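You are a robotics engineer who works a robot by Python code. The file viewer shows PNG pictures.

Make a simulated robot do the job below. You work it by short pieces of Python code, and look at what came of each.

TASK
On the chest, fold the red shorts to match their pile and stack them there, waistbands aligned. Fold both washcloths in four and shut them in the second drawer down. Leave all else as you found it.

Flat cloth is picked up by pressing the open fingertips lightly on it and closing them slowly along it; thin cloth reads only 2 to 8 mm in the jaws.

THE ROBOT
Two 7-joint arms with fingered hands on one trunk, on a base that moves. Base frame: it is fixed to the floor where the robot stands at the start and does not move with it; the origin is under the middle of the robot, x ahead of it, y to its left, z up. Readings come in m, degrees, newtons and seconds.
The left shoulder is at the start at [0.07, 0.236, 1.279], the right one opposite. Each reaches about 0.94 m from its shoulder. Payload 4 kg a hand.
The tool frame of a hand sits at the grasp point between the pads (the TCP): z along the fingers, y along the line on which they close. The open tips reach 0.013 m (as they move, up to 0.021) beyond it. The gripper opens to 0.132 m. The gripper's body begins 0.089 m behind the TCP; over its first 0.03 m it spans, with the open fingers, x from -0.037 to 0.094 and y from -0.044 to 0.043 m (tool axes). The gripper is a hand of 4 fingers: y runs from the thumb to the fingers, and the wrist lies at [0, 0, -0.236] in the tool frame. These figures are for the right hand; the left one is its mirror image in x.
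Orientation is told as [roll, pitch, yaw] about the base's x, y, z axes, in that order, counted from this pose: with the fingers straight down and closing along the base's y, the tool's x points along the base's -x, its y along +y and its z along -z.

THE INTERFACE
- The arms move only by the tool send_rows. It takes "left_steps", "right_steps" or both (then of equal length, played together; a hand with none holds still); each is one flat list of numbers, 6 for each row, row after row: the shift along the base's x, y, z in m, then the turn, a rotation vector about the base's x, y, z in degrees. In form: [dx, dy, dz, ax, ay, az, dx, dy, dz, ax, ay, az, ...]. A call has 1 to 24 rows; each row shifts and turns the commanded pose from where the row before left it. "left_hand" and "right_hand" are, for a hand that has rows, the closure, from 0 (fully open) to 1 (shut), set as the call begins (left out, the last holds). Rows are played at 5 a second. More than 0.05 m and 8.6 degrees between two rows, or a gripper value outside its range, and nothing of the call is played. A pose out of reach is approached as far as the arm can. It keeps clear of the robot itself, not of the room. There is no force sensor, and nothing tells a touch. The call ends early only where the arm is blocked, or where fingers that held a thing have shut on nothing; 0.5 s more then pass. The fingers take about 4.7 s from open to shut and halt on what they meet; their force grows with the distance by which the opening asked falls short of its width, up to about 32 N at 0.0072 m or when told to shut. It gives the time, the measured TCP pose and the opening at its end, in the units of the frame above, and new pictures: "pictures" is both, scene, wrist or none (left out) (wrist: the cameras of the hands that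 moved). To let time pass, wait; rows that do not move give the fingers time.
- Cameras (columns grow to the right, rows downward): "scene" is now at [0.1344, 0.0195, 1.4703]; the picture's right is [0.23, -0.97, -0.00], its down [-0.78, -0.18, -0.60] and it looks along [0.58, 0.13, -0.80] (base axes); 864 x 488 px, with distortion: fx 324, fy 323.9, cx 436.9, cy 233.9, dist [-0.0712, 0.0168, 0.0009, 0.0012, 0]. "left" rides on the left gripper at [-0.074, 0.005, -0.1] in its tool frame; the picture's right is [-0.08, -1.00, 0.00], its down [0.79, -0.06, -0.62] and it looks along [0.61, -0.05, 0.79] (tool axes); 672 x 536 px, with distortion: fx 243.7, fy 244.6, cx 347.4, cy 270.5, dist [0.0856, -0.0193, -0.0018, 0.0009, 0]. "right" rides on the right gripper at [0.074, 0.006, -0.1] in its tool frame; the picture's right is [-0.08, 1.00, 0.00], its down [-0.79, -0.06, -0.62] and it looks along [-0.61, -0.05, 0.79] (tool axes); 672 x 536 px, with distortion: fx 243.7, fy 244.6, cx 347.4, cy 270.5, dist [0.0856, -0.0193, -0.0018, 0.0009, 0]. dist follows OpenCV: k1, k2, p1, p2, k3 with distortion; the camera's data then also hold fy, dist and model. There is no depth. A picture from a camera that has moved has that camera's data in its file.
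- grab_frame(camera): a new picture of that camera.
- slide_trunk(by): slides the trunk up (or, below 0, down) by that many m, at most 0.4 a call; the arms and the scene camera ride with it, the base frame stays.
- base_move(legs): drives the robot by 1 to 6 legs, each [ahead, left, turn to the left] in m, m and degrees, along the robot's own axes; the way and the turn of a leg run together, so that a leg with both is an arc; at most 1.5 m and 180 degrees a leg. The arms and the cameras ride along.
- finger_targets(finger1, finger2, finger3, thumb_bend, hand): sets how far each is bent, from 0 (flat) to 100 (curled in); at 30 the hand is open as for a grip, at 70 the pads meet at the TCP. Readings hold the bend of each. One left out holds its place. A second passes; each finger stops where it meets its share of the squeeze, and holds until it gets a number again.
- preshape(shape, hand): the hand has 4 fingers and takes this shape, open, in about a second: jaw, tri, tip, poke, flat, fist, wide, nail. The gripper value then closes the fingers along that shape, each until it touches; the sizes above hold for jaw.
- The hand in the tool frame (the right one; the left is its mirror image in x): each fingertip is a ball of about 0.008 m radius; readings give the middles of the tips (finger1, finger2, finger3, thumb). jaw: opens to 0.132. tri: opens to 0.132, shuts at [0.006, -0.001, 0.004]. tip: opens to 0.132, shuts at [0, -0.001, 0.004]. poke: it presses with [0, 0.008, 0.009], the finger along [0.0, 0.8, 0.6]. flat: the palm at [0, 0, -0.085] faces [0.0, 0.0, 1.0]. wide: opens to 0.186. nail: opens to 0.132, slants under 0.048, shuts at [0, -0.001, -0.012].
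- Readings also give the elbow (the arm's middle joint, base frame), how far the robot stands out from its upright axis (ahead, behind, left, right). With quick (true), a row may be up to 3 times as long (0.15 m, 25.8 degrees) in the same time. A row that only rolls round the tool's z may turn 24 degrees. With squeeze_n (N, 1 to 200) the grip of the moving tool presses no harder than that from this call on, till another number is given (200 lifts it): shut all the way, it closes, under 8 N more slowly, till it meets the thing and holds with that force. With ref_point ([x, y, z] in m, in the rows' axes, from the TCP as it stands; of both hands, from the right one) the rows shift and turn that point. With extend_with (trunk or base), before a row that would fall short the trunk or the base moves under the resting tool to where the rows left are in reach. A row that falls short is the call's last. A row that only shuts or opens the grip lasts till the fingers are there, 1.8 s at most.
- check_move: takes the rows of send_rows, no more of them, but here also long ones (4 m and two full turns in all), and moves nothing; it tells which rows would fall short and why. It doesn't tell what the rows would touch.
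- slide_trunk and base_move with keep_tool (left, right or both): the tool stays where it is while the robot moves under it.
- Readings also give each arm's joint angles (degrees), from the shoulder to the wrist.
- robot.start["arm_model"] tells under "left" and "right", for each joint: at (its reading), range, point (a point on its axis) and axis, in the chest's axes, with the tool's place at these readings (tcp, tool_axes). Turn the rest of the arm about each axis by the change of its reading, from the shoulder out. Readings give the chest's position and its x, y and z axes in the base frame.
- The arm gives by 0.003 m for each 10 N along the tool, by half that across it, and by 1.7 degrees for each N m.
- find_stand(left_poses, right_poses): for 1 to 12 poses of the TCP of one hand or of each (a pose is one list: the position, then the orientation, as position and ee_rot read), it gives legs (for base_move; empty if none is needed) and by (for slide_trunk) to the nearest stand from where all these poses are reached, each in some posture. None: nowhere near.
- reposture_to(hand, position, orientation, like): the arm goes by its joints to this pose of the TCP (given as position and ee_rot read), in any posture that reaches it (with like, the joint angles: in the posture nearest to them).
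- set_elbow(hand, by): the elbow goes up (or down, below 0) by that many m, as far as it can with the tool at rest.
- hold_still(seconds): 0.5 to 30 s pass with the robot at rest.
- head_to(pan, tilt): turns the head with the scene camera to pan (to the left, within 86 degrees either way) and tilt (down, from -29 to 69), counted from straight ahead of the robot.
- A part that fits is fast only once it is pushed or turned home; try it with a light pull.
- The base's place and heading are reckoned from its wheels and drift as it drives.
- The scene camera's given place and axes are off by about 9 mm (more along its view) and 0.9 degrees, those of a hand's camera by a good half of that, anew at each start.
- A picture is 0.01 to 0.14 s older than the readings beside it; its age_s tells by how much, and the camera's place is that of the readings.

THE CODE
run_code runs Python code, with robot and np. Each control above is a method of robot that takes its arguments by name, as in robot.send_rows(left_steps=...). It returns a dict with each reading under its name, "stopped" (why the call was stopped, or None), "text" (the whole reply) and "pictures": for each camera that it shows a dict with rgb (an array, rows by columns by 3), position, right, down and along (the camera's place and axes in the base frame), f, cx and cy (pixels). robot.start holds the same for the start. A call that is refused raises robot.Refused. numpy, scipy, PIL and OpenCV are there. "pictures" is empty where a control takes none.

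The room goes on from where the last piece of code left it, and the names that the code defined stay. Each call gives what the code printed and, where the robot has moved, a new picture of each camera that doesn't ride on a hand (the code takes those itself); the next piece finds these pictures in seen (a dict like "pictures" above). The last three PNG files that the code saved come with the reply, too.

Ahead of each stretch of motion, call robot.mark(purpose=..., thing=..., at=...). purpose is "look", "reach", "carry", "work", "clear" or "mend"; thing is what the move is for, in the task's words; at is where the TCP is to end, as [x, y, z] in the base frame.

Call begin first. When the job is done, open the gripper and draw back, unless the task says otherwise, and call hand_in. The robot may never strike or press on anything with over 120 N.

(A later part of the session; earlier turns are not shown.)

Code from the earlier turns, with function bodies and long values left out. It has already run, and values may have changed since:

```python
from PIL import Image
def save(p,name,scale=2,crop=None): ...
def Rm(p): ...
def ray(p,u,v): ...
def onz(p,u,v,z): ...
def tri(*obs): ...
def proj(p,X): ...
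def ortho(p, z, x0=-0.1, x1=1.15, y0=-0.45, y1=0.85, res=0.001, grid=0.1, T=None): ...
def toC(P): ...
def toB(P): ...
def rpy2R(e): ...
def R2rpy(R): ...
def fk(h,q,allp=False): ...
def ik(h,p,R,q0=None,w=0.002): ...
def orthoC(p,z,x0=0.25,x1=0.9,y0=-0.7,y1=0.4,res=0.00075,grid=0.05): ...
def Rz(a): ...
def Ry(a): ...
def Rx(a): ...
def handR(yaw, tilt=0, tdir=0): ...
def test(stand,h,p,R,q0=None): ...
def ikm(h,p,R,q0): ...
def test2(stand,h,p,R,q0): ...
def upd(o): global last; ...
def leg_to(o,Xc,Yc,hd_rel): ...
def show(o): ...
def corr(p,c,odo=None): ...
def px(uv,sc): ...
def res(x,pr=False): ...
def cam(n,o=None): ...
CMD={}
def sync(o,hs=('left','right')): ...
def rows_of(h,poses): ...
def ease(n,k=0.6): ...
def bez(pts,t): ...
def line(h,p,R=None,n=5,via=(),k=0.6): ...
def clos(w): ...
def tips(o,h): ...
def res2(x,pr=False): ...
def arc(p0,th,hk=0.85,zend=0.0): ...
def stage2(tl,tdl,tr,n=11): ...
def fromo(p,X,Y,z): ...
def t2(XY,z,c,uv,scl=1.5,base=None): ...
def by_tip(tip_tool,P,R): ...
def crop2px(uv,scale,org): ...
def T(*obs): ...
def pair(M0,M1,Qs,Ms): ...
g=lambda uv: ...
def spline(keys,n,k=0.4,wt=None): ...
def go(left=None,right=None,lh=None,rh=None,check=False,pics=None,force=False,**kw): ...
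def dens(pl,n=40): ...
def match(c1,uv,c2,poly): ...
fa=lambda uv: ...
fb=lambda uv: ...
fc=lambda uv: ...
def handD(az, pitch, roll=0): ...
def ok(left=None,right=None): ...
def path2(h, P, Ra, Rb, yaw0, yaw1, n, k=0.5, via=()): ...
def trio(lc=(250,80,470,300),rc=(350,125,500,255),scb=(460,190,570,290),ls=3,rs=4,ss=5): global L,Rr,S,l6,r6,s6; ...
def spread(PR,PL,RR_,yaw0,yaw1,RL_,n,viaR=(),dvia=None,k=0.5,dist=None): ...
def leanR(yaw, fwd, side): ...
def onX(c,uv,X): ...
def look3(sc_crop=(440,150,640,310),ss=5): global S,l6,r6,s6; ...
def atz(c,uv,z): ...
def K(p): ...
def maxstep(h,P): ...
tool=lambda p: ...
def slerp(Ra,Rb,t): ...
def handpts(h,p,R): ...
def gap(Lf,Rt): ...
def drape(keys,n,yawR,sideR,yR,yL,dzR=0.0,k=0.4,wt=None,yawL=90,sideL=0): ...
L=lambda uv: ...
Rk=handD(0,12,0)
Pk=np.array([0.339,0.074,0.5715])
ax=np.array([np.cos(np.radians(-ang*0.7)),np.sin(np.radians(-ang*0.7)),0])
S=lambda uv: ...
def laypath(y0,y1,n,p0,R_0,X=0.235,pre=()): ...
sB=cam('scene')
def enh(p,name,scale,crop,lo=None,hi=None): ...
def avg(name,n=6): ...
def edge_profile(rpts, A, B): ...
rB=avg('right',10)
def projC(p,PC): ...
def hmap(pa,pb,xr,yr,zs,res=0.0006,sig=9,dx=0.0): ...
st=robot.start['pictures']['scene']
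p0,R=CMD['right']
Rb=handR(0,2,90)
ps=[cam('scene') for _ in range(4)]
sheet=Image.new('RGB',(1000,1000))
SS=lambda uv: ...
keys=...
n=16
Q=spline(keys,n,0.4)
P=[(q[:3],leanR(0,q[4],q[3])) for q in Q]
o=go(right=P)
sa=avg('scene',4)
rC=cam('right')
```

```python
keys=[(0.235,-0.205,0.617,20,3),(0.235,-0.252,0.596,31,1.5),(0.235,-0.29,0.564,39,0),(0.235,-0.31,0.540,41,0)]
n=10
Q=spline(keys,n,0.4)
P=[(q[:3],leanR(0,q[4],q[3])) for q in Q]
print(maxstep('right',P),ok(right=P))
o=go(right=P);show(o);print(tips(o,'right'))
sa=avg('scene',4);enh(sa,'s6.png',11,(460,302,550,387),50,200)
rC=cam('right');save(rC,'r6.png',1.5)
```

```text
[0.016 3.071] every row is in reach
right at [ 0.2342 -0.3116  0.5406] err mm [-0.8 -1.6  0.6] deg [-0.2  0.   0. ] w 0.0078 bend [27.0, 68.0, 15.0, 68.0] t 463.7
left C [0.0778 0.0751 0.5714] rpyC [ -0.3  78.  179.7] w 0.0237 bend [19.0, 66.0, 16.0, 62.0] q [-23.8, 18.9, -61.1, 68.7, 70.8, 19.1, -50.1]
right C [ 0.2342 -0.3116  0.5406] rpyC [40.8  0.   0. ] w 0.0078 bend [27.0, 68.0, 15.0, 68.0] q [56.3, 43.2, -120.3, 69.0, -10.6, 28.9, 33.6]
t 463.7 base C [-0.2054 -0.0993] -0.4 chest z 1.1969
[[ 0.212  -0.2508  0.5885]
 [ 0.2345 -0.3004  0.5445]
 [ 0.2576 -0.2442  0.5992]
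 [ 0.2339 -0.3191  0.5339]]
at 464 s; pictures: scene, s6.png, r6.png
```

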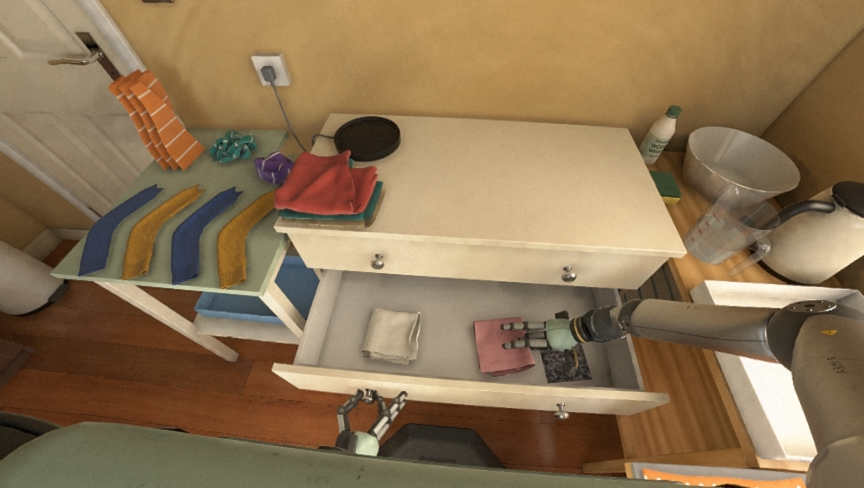

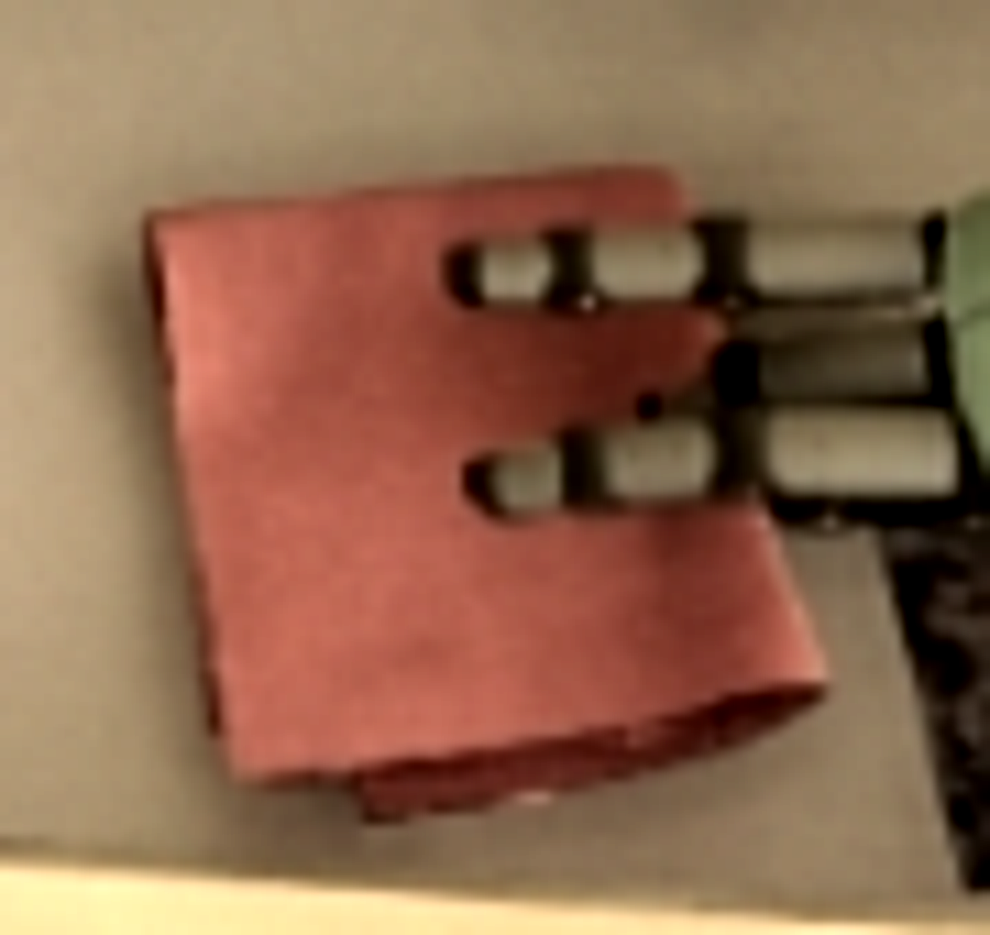

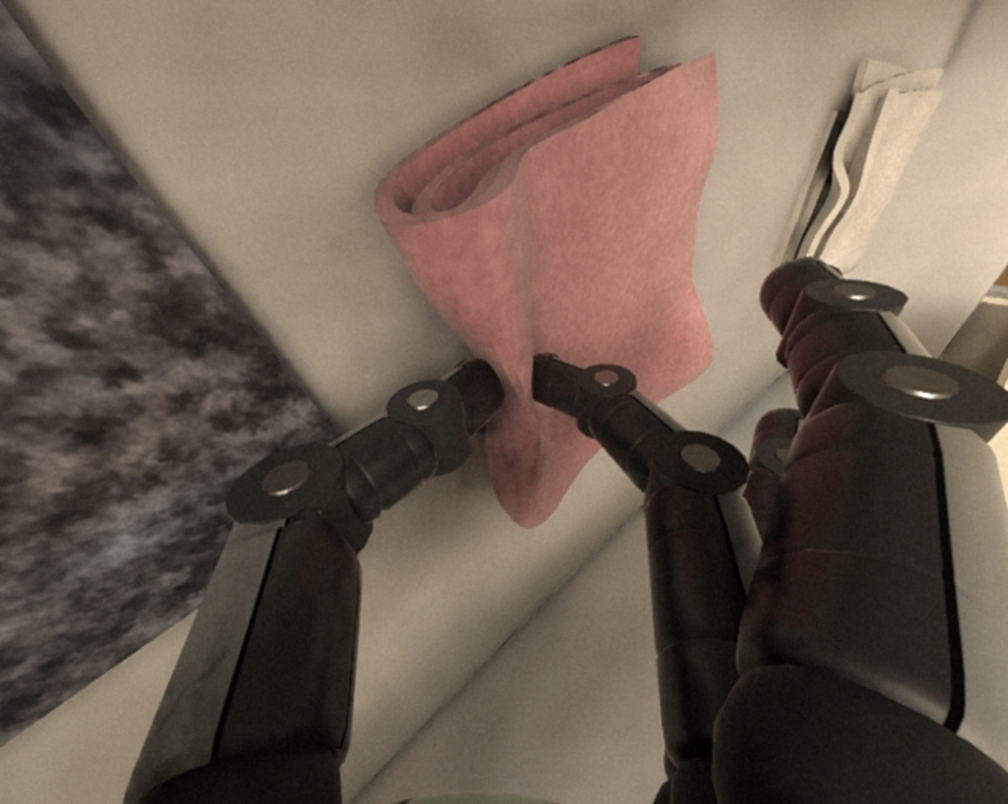

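```python
SS=lambda uv:crop2px(uv,11,(460,302))
for nm,a,b in [('top',(236,783),(715,53)),('bottom',(366,826),(639,37)),('fold',(828,688),(378,200)),('far',(148,212),(712,360))]:
    print(nm,T((sa,SS(a)),(rC,g(b))))
ra=avg('right',6);enh(ra,'a.png',4,(235,10,490,170),50,170)
```

```text
top (array([ 0.1591, -0.1962,  0.524 ]), [0.0022, 0.0022])
bottom (array([ 0.1538, -0.2279,  0.5149]), [0.0021, 0.0021])
fold (array([ 0.1824, -0.3352,  0.5386]), [0.0025, 0.0025])
far (array([ 0.2884, -0.1711,  0.5443]), [0.0011, 0.0011])
at 464 s; pictures: a.png
```

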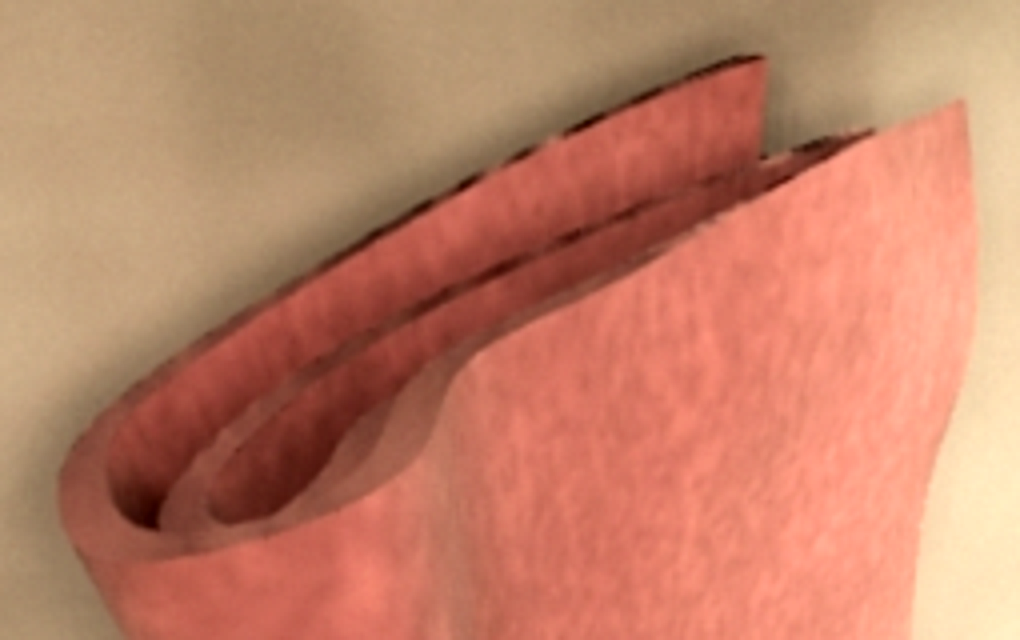

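```python
p0,R=CMD['right']
end=np.array([0.20,-0.30,0.74])
robot.mark(purpose='clear',thing='pink washcloth',at=list(toB(end)))
P=[(p0+np.array(d),R) for d in [(0,0,0.0),(0,-0.001,0.001),(0,-0.002,0.002),(0,-0.004,0.004),(0,-0.007,0.007),(-0.001,-0.013,0.012),(-0.002,-0.021,0.021)]]
keys=[tuple(P[-1][0]),(0.231,-0.342,0.59),(0.222,-0.332,0.66),tuple(end)]
Q=spline(keys,8,0.3);Rb=handR(0,24,90)
P+=[(q,slerp(R,Rb,t)) for q,t in zip(Q,np.linspace(0,1,9)[1:])]
print(maxstep('right',P),ok(right=P))
o=go(right=P,rh=clos(0.07));show(o)
sa=avg('scene',6);enh(sa,'s6.png',4,(345,290,600,400),40,200)
rC=avg('right',6);save(rC,'r6.png',1.5)
orthoC(rC,0.524,0.12,0.36,-0.40,-0.13,res=0.00027).save('a.png')
```

```text
[0.028 2.125] every row is in reach
right at [ 0.1994 -0.3022  0.7404] err mm [-0.6 -2.2  0.4] deg [-0.3  0.  -0. ] w 0.0756 bend [1.0, 49.0, 1.0, 47.0] t 469.0
left C [0.0778 0.0751 0.5714] rpyC [ -0.5  78.  179.6] w 0.0237 bend [19.0, 66.0, 16.0, 62.0] q [-23.8, 18.9, -61.1, 68.7, 70.8, 19.1, -50.1]
right C [ 0.1994 -0.3022  0.7404] rpyC [23.7  0.  -0. ] w 0.0756 bend [1.0, 49.0, 1.0, 47.0] q [85.9, 60.8, -119.1, 117.0, -42.5, -1.0, 49.4]
t 469.0 base C [-0.2054 -0.0993] -0.4 chest z 1.197
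at 469 s; pictures: scene, s6.png, r6.png, a.png
```

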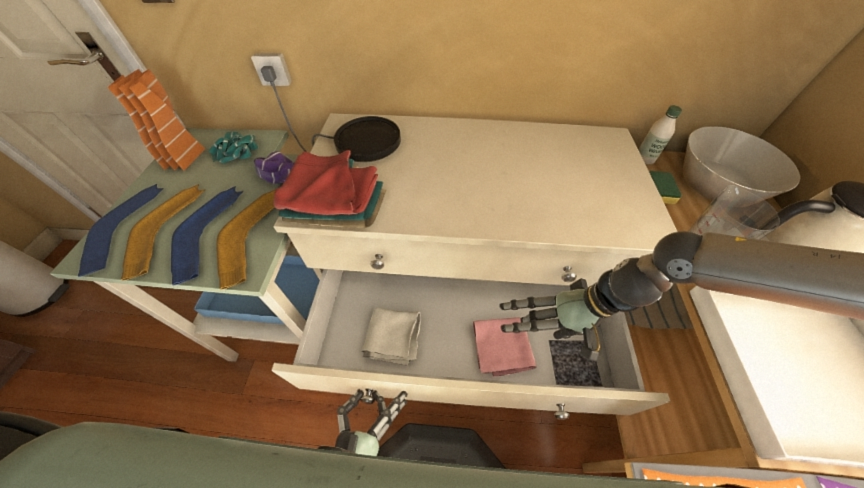

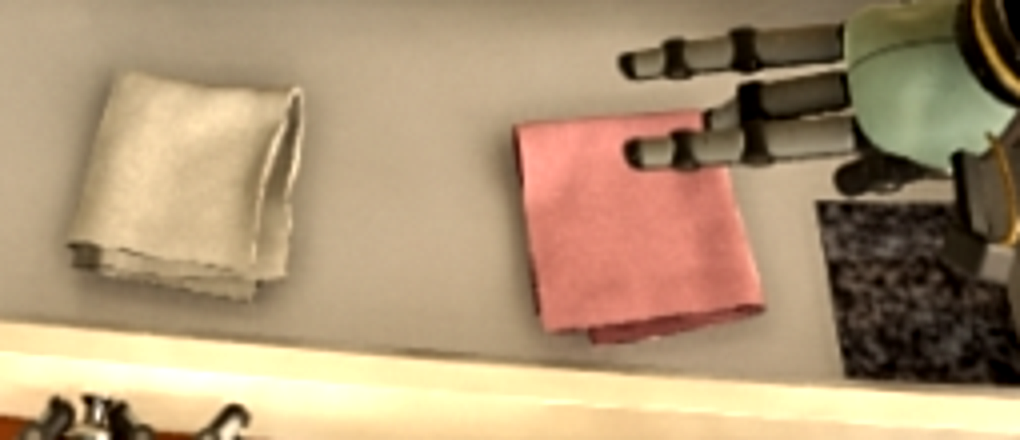

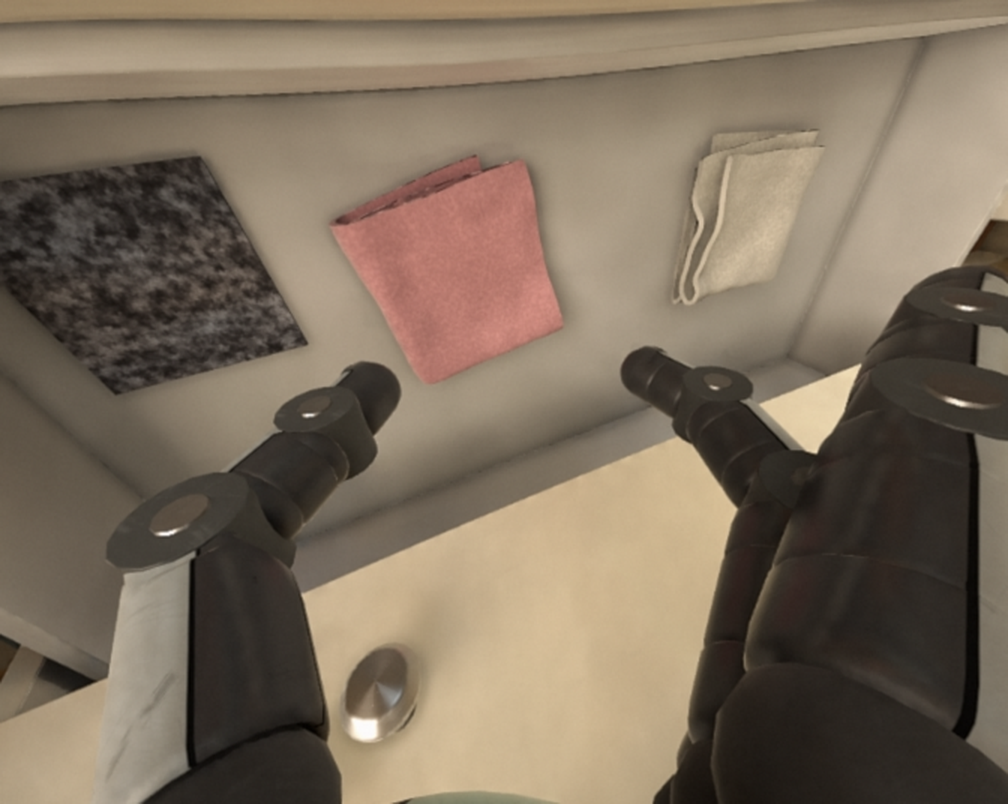

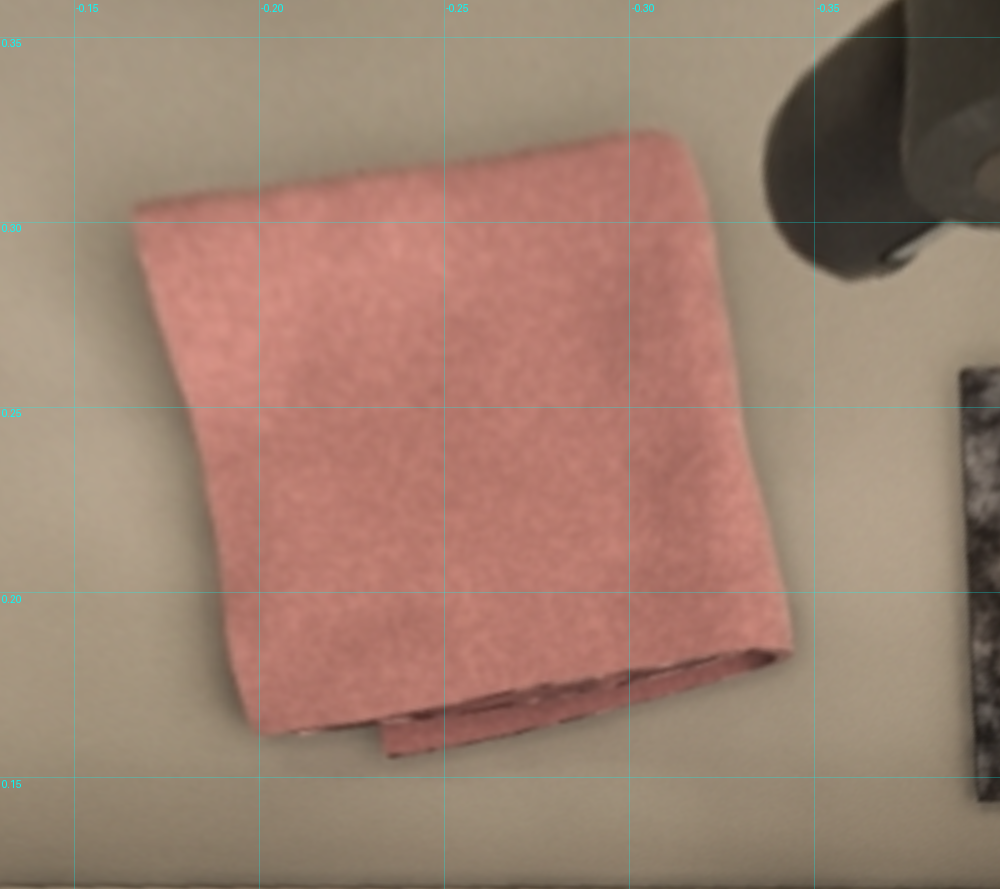

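```python
a=orthoC(rB,0.511,0.11,0.33,-0.56,-0.32,res=0.00045);b=orthoC(rC,0.511,0.11,0.33,-0.56,-0.32,res=0.00045)
c_=orthoC(sB,0.511,0.11,0.33,-0.56,-0.32,res=0.00045);d_=orthoC(sa,0.511,0.11,0.33,-0.56,-0.32,res=0.00045)
sheet=Image.new('RGB',(a.width*2,a.height*2))
for i,im in enumerate((a,b,c_,d_)): sheet.paste(im,((i%2)*a.width,(i//2)*a.height))
sheet.save('a.png')
print(o['text'][:300]);print(o['stopped'])
```

```text
t: 469.0
left_position: [0.0057, 0.108, 0.5714]
left_ee_rot: [-0.5, 78.0, -137.4]
left_gripper_width: 0.0237
left_shape: tip
left_bend: [19.0, 66.0, 16.0, 62.0]
left_fingertips: [[-0.023, 0.0844, 0.0019], [-0.0003, 0.0152, 0.0044], [0.0222, 0.087, 0.0005], [-0.0006, -0.0193, 0.002]]
left_joint angle
None
at 469 s; pictures: a.png
```

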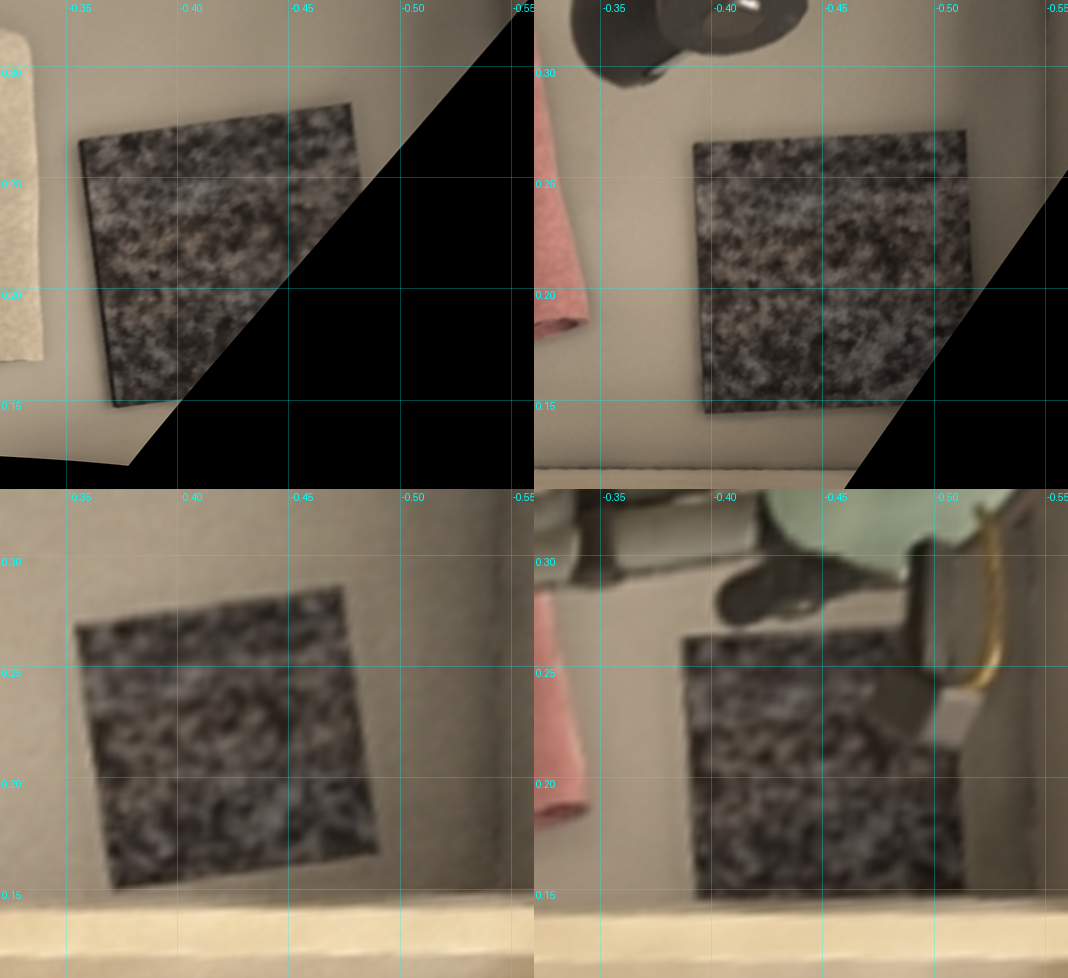

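```python
print(Pk,ax)
n=20
PL=line('left',Pk-0.004*ax,Rk,n=n,k=1.0)+[(Pk-0.001*ax,Rk),(Pk+0.0015*ax,Rk),(Pk+0.0015*ax,Rk)]
PR=line('right',np.array([0.13,-0.31,0.83]),handR(0,20,70),n=12,k=0.8);PR+=[PR[-1]]*(len(PL)-len(PR))
print(maxstep('left',PL),maxstep('right',PR),ok(left=PL,right=PR))
robot.mark(purpose='work',thing='second drawer',at=list(toB(Pk)))
o=go(left=PL,right=PR,rh=0.0);show(o);print(o['stopped'])
l6=cam('left');save(l6,'l6.png',1.5);r6=cam('right');save(r6,'r6.png',1.5)
sa=avg('scene',4);enh(sa,'s6.png',2.4,(260,200,700,420),30,235)
```

```text
[0.339  0.074  0.5715] [ 1.     -0.0032  0.    ]
[0.02 0.  ] [0.014 1.028] every row is in reach
left at [0.3448 0.0756 0.5736] err mm [4.3 1.7 2.1] deg [ 0.2 -0.4  0.3] w 0.0239 bend [19.0, 66.0, 16.0, 62.0] t 473.7
right at [ 0.13   -0.3117  0.8303] err mm [ 0.  -1.7  0.3] deg [ 0.   0.5 -0.1] w 0.1321 bend [1.0, 30.0, 1.0, 29.0] t 473.7
left C [0.3448 0.0756 0.5736] rpyC [ -0.8  78.4 179.5] w 0.0239 bend [19.0, 66.0, 16.0, 62.0] q [1.8, 14.1, -52.8, 57.7, 49.0, 8.1, -51.2]
right C [ 0.13   -0.3117  0.8303] rpyC [18.9 -6.2 -1.2] w 0.1321 bend [1.0, 30.0, 1.0, 29.0] q [95.4, 74.3, -114.8, 142.9, -56.3, -12.2, 61.5]
t 473.7 base C [-0.2052 -0.0992] -0.4 chest z 1.1972
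None
at 474 s; pictures: scene, l6.png, r6.png, s6.png
```

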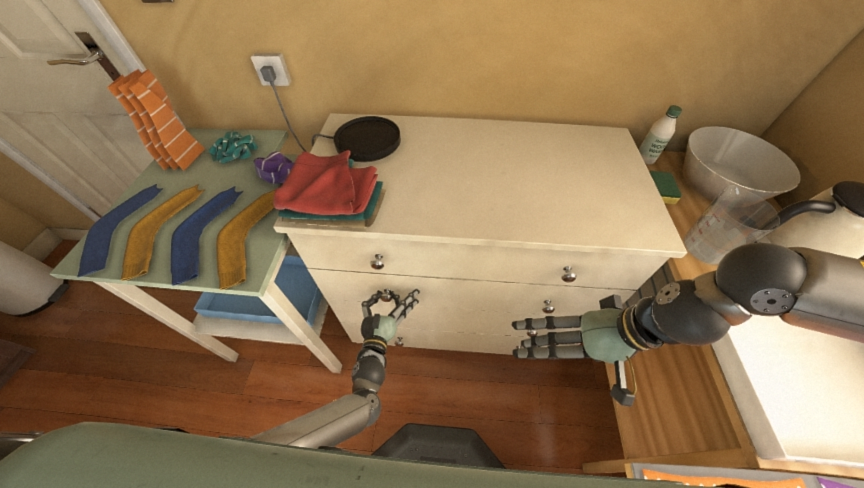

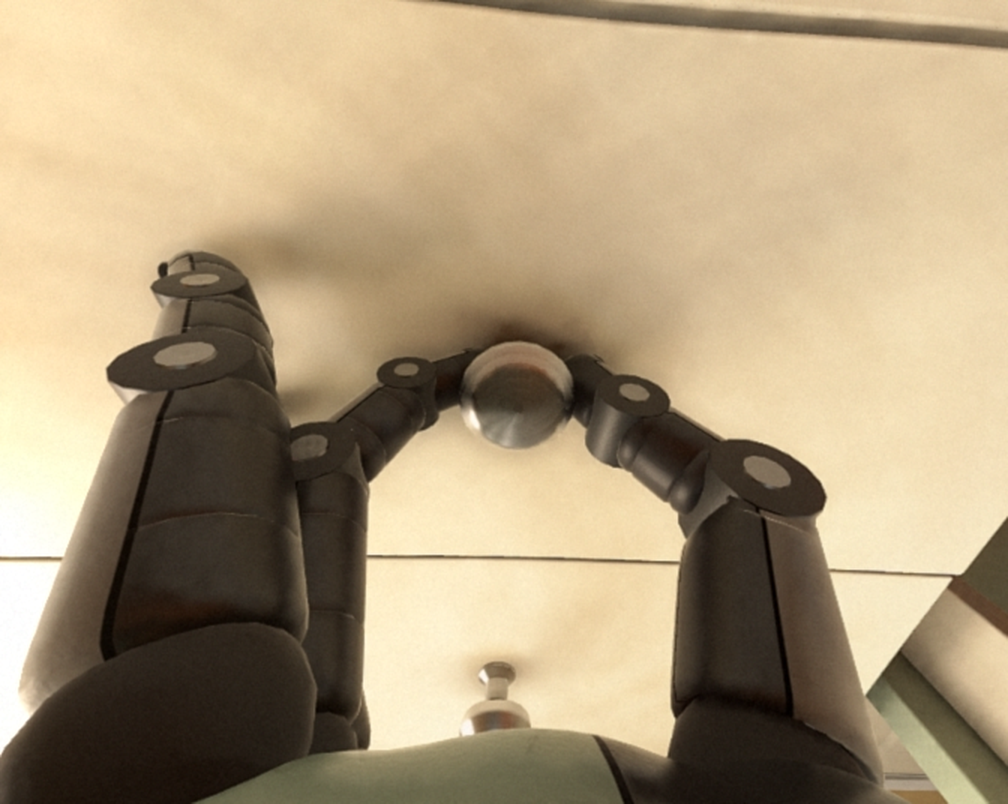

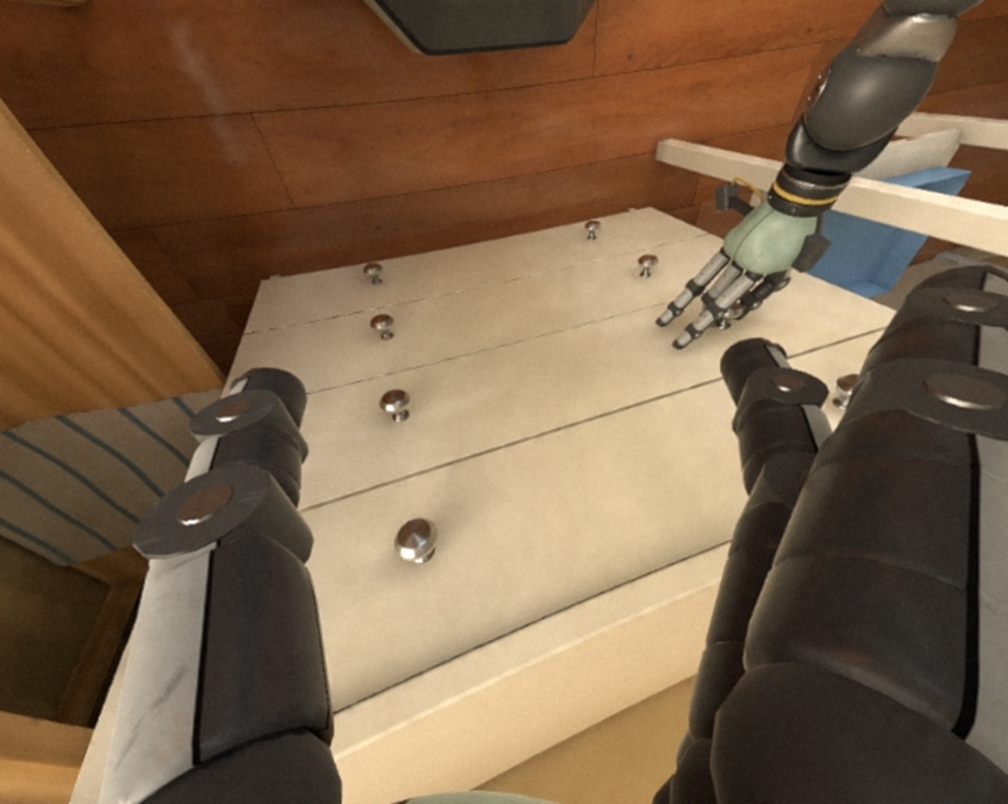

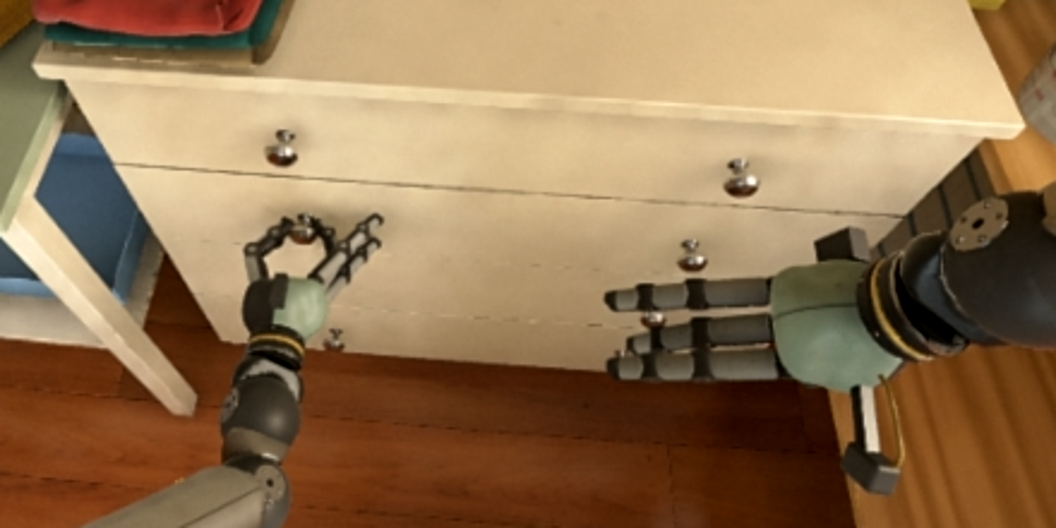

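```python
endL=np.array([0.20,0.10,0.60])
robot.mark(purpose='clear',thing='second drawer',at=list(toB(endL)))
p0=CMD['left'][0]
PL=[(p0,Rk)]*6
CM=CMD['left']
PL+=line('left',endL,Rk,n=11,via=[p0+np.array([-0.07,0,0])],k=0.9)
print(maxstep('left',PL),ok(left=PL))
o=go(left=PL,lh=0.0);show(o);print(o['stopped'])
l6=avg('left',3);save(l6,'l6.png',1.5);r6=avg('right',4);save(r6,'r6.png',1.5)
sa=avg('scene',4);enh(sa,'s6.png',2.4,(260,200,700,420),30,235)
```

```text
[0.02 0.  ] every row is in reach
left at [0.2004 0.0995 0.5995] err mm [ 0.4 -0.5 -0.5] deg [0.1 0.1 0.3] w 0.1319 bend [1.0, 30.0, 2.0, 30.0] t 479.8
left C [0.2004 0.0995 0.5995] rpyC [ -0.7  77.9 179.6] w 0.1319 bend [1.0, 30.0, 2.0, 30.0] q [-14.8, 25.7, -57.9, 79.0, 60.6, 7.8, -54.7]
right C [ 0.1298 -0.3118  0.8302] rpyC [18.9 -6.2 -1.2] w 0.1321 bend [1.0, 30.0, 1.0, 29.0] q [95.3, 74.2, -114.8, 142.7, -56.3, -12.1, 61.5]
t 479.8 base C [-0.2054 -0.0993] -0.4 chest z 1.1972
None
at 480 s; pictures: scene, l6.png, r6.png, s6.png
```

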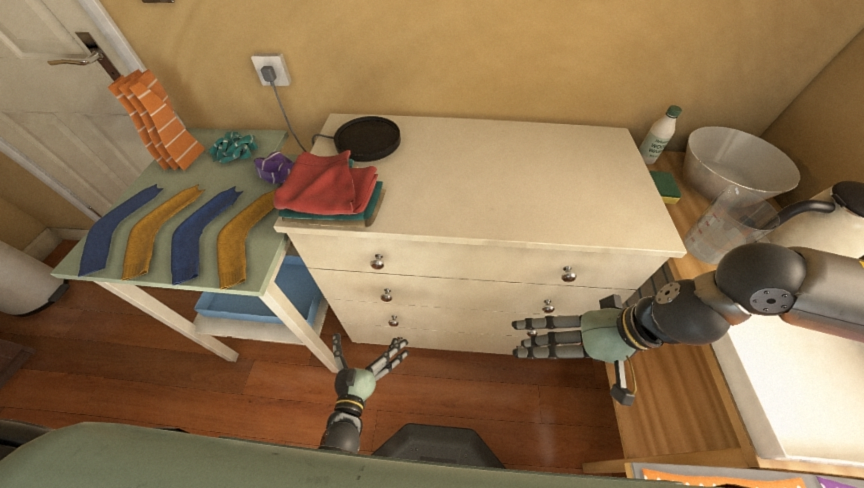

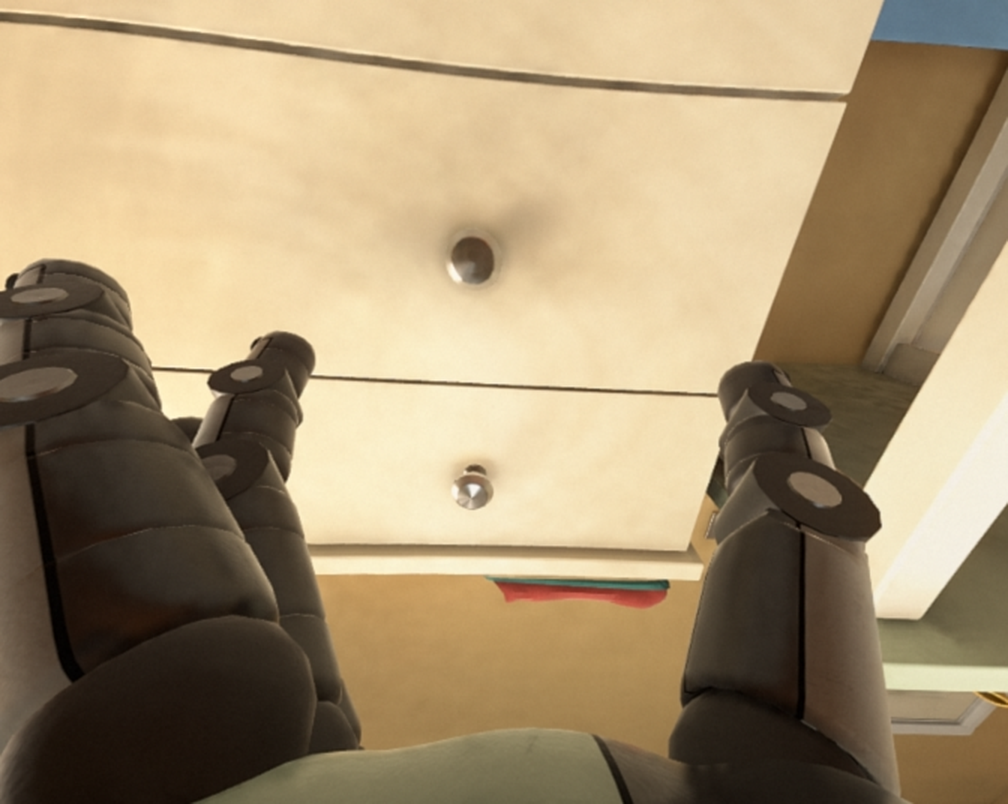

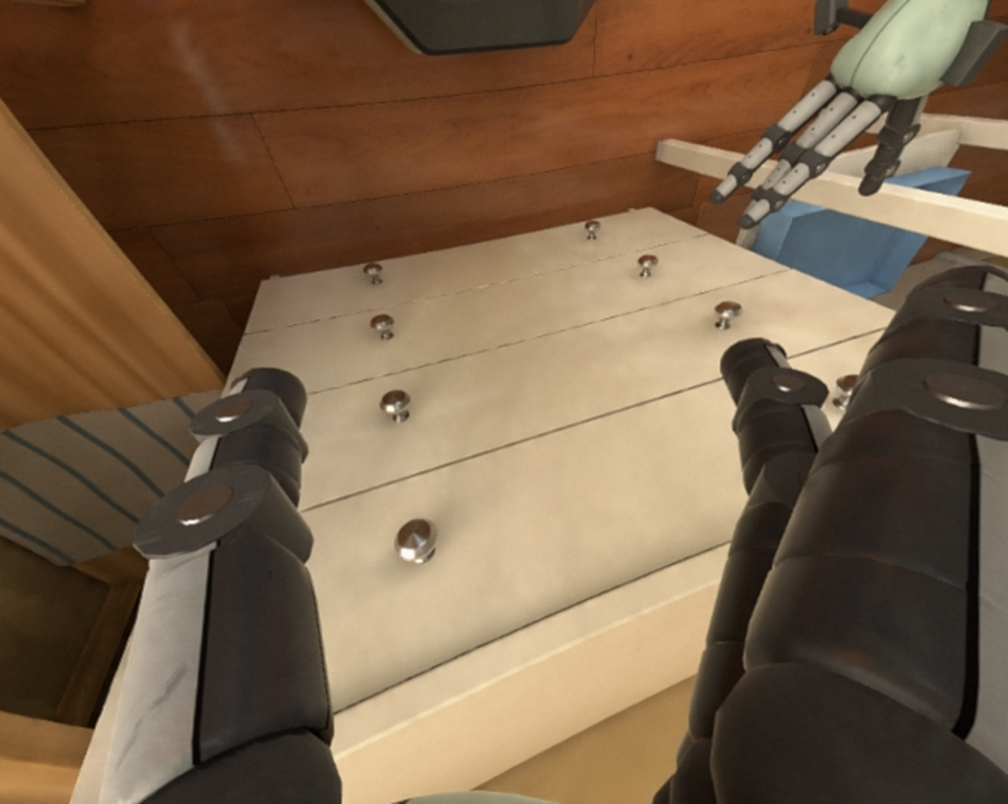

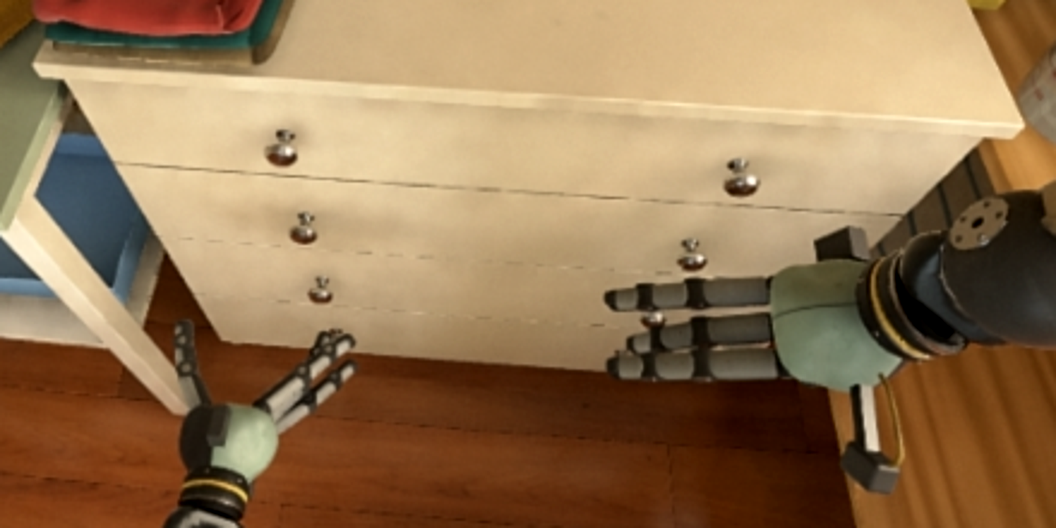

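```python
sa=avg('scene',6)
save(sa,'a.png',7,(260,135,400,240))
a=orthoC(st,0.86,0.2,0.95,-0.95,0.75,res=0.0016);b=orthoC(sa,0.86,0.2,0.95,-0.95,0.75,res=0.0016)
sheet=Image.new('RGB',(a.width,a.height*2));sheet.paste(a,(0,0));sheet.paste(b,(0,a.height));sheet.save('b.png')
```

```text
at 480 s; pictures: a.png, b.png
```

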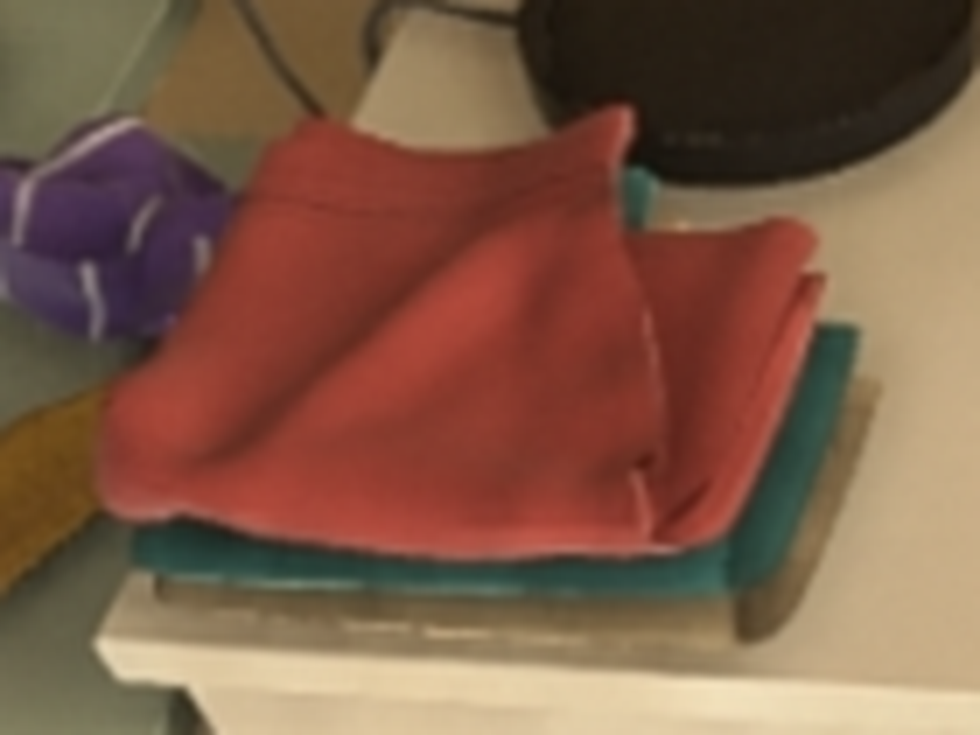

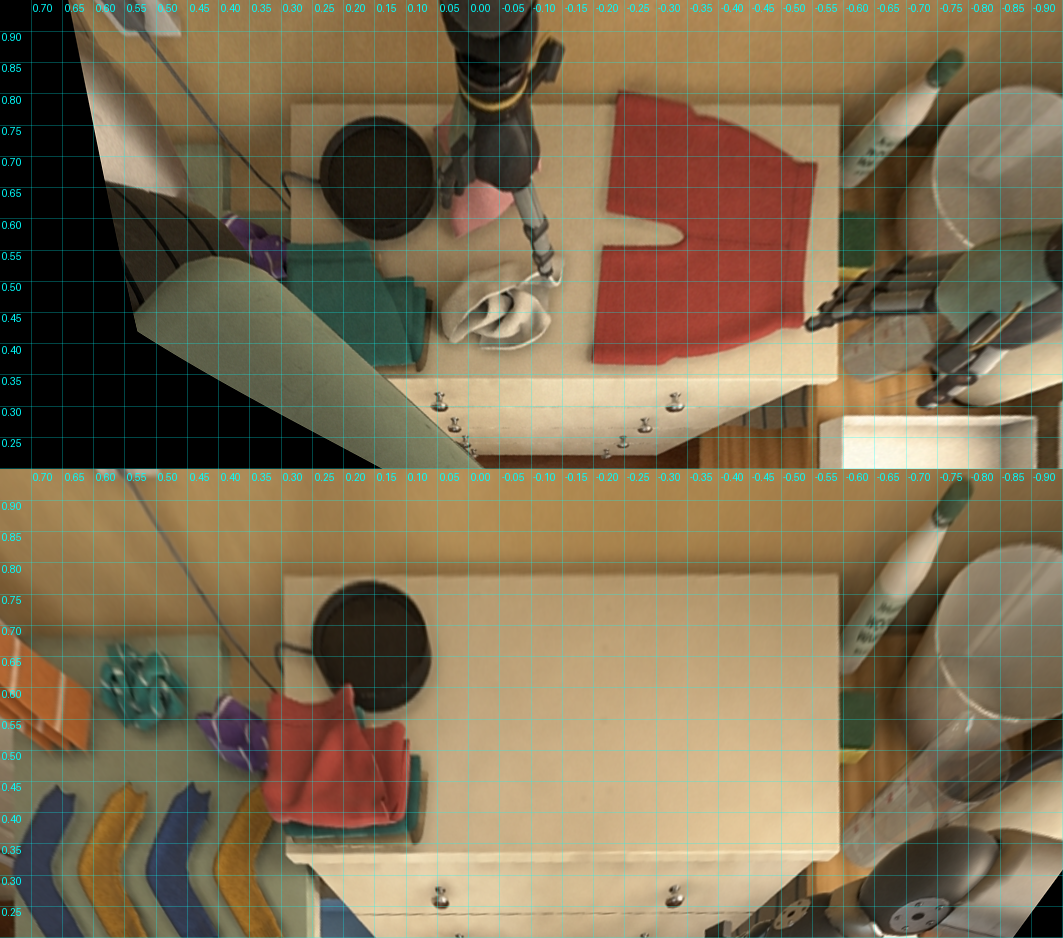

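Request:
hand_in()

```text
Handed in.
```

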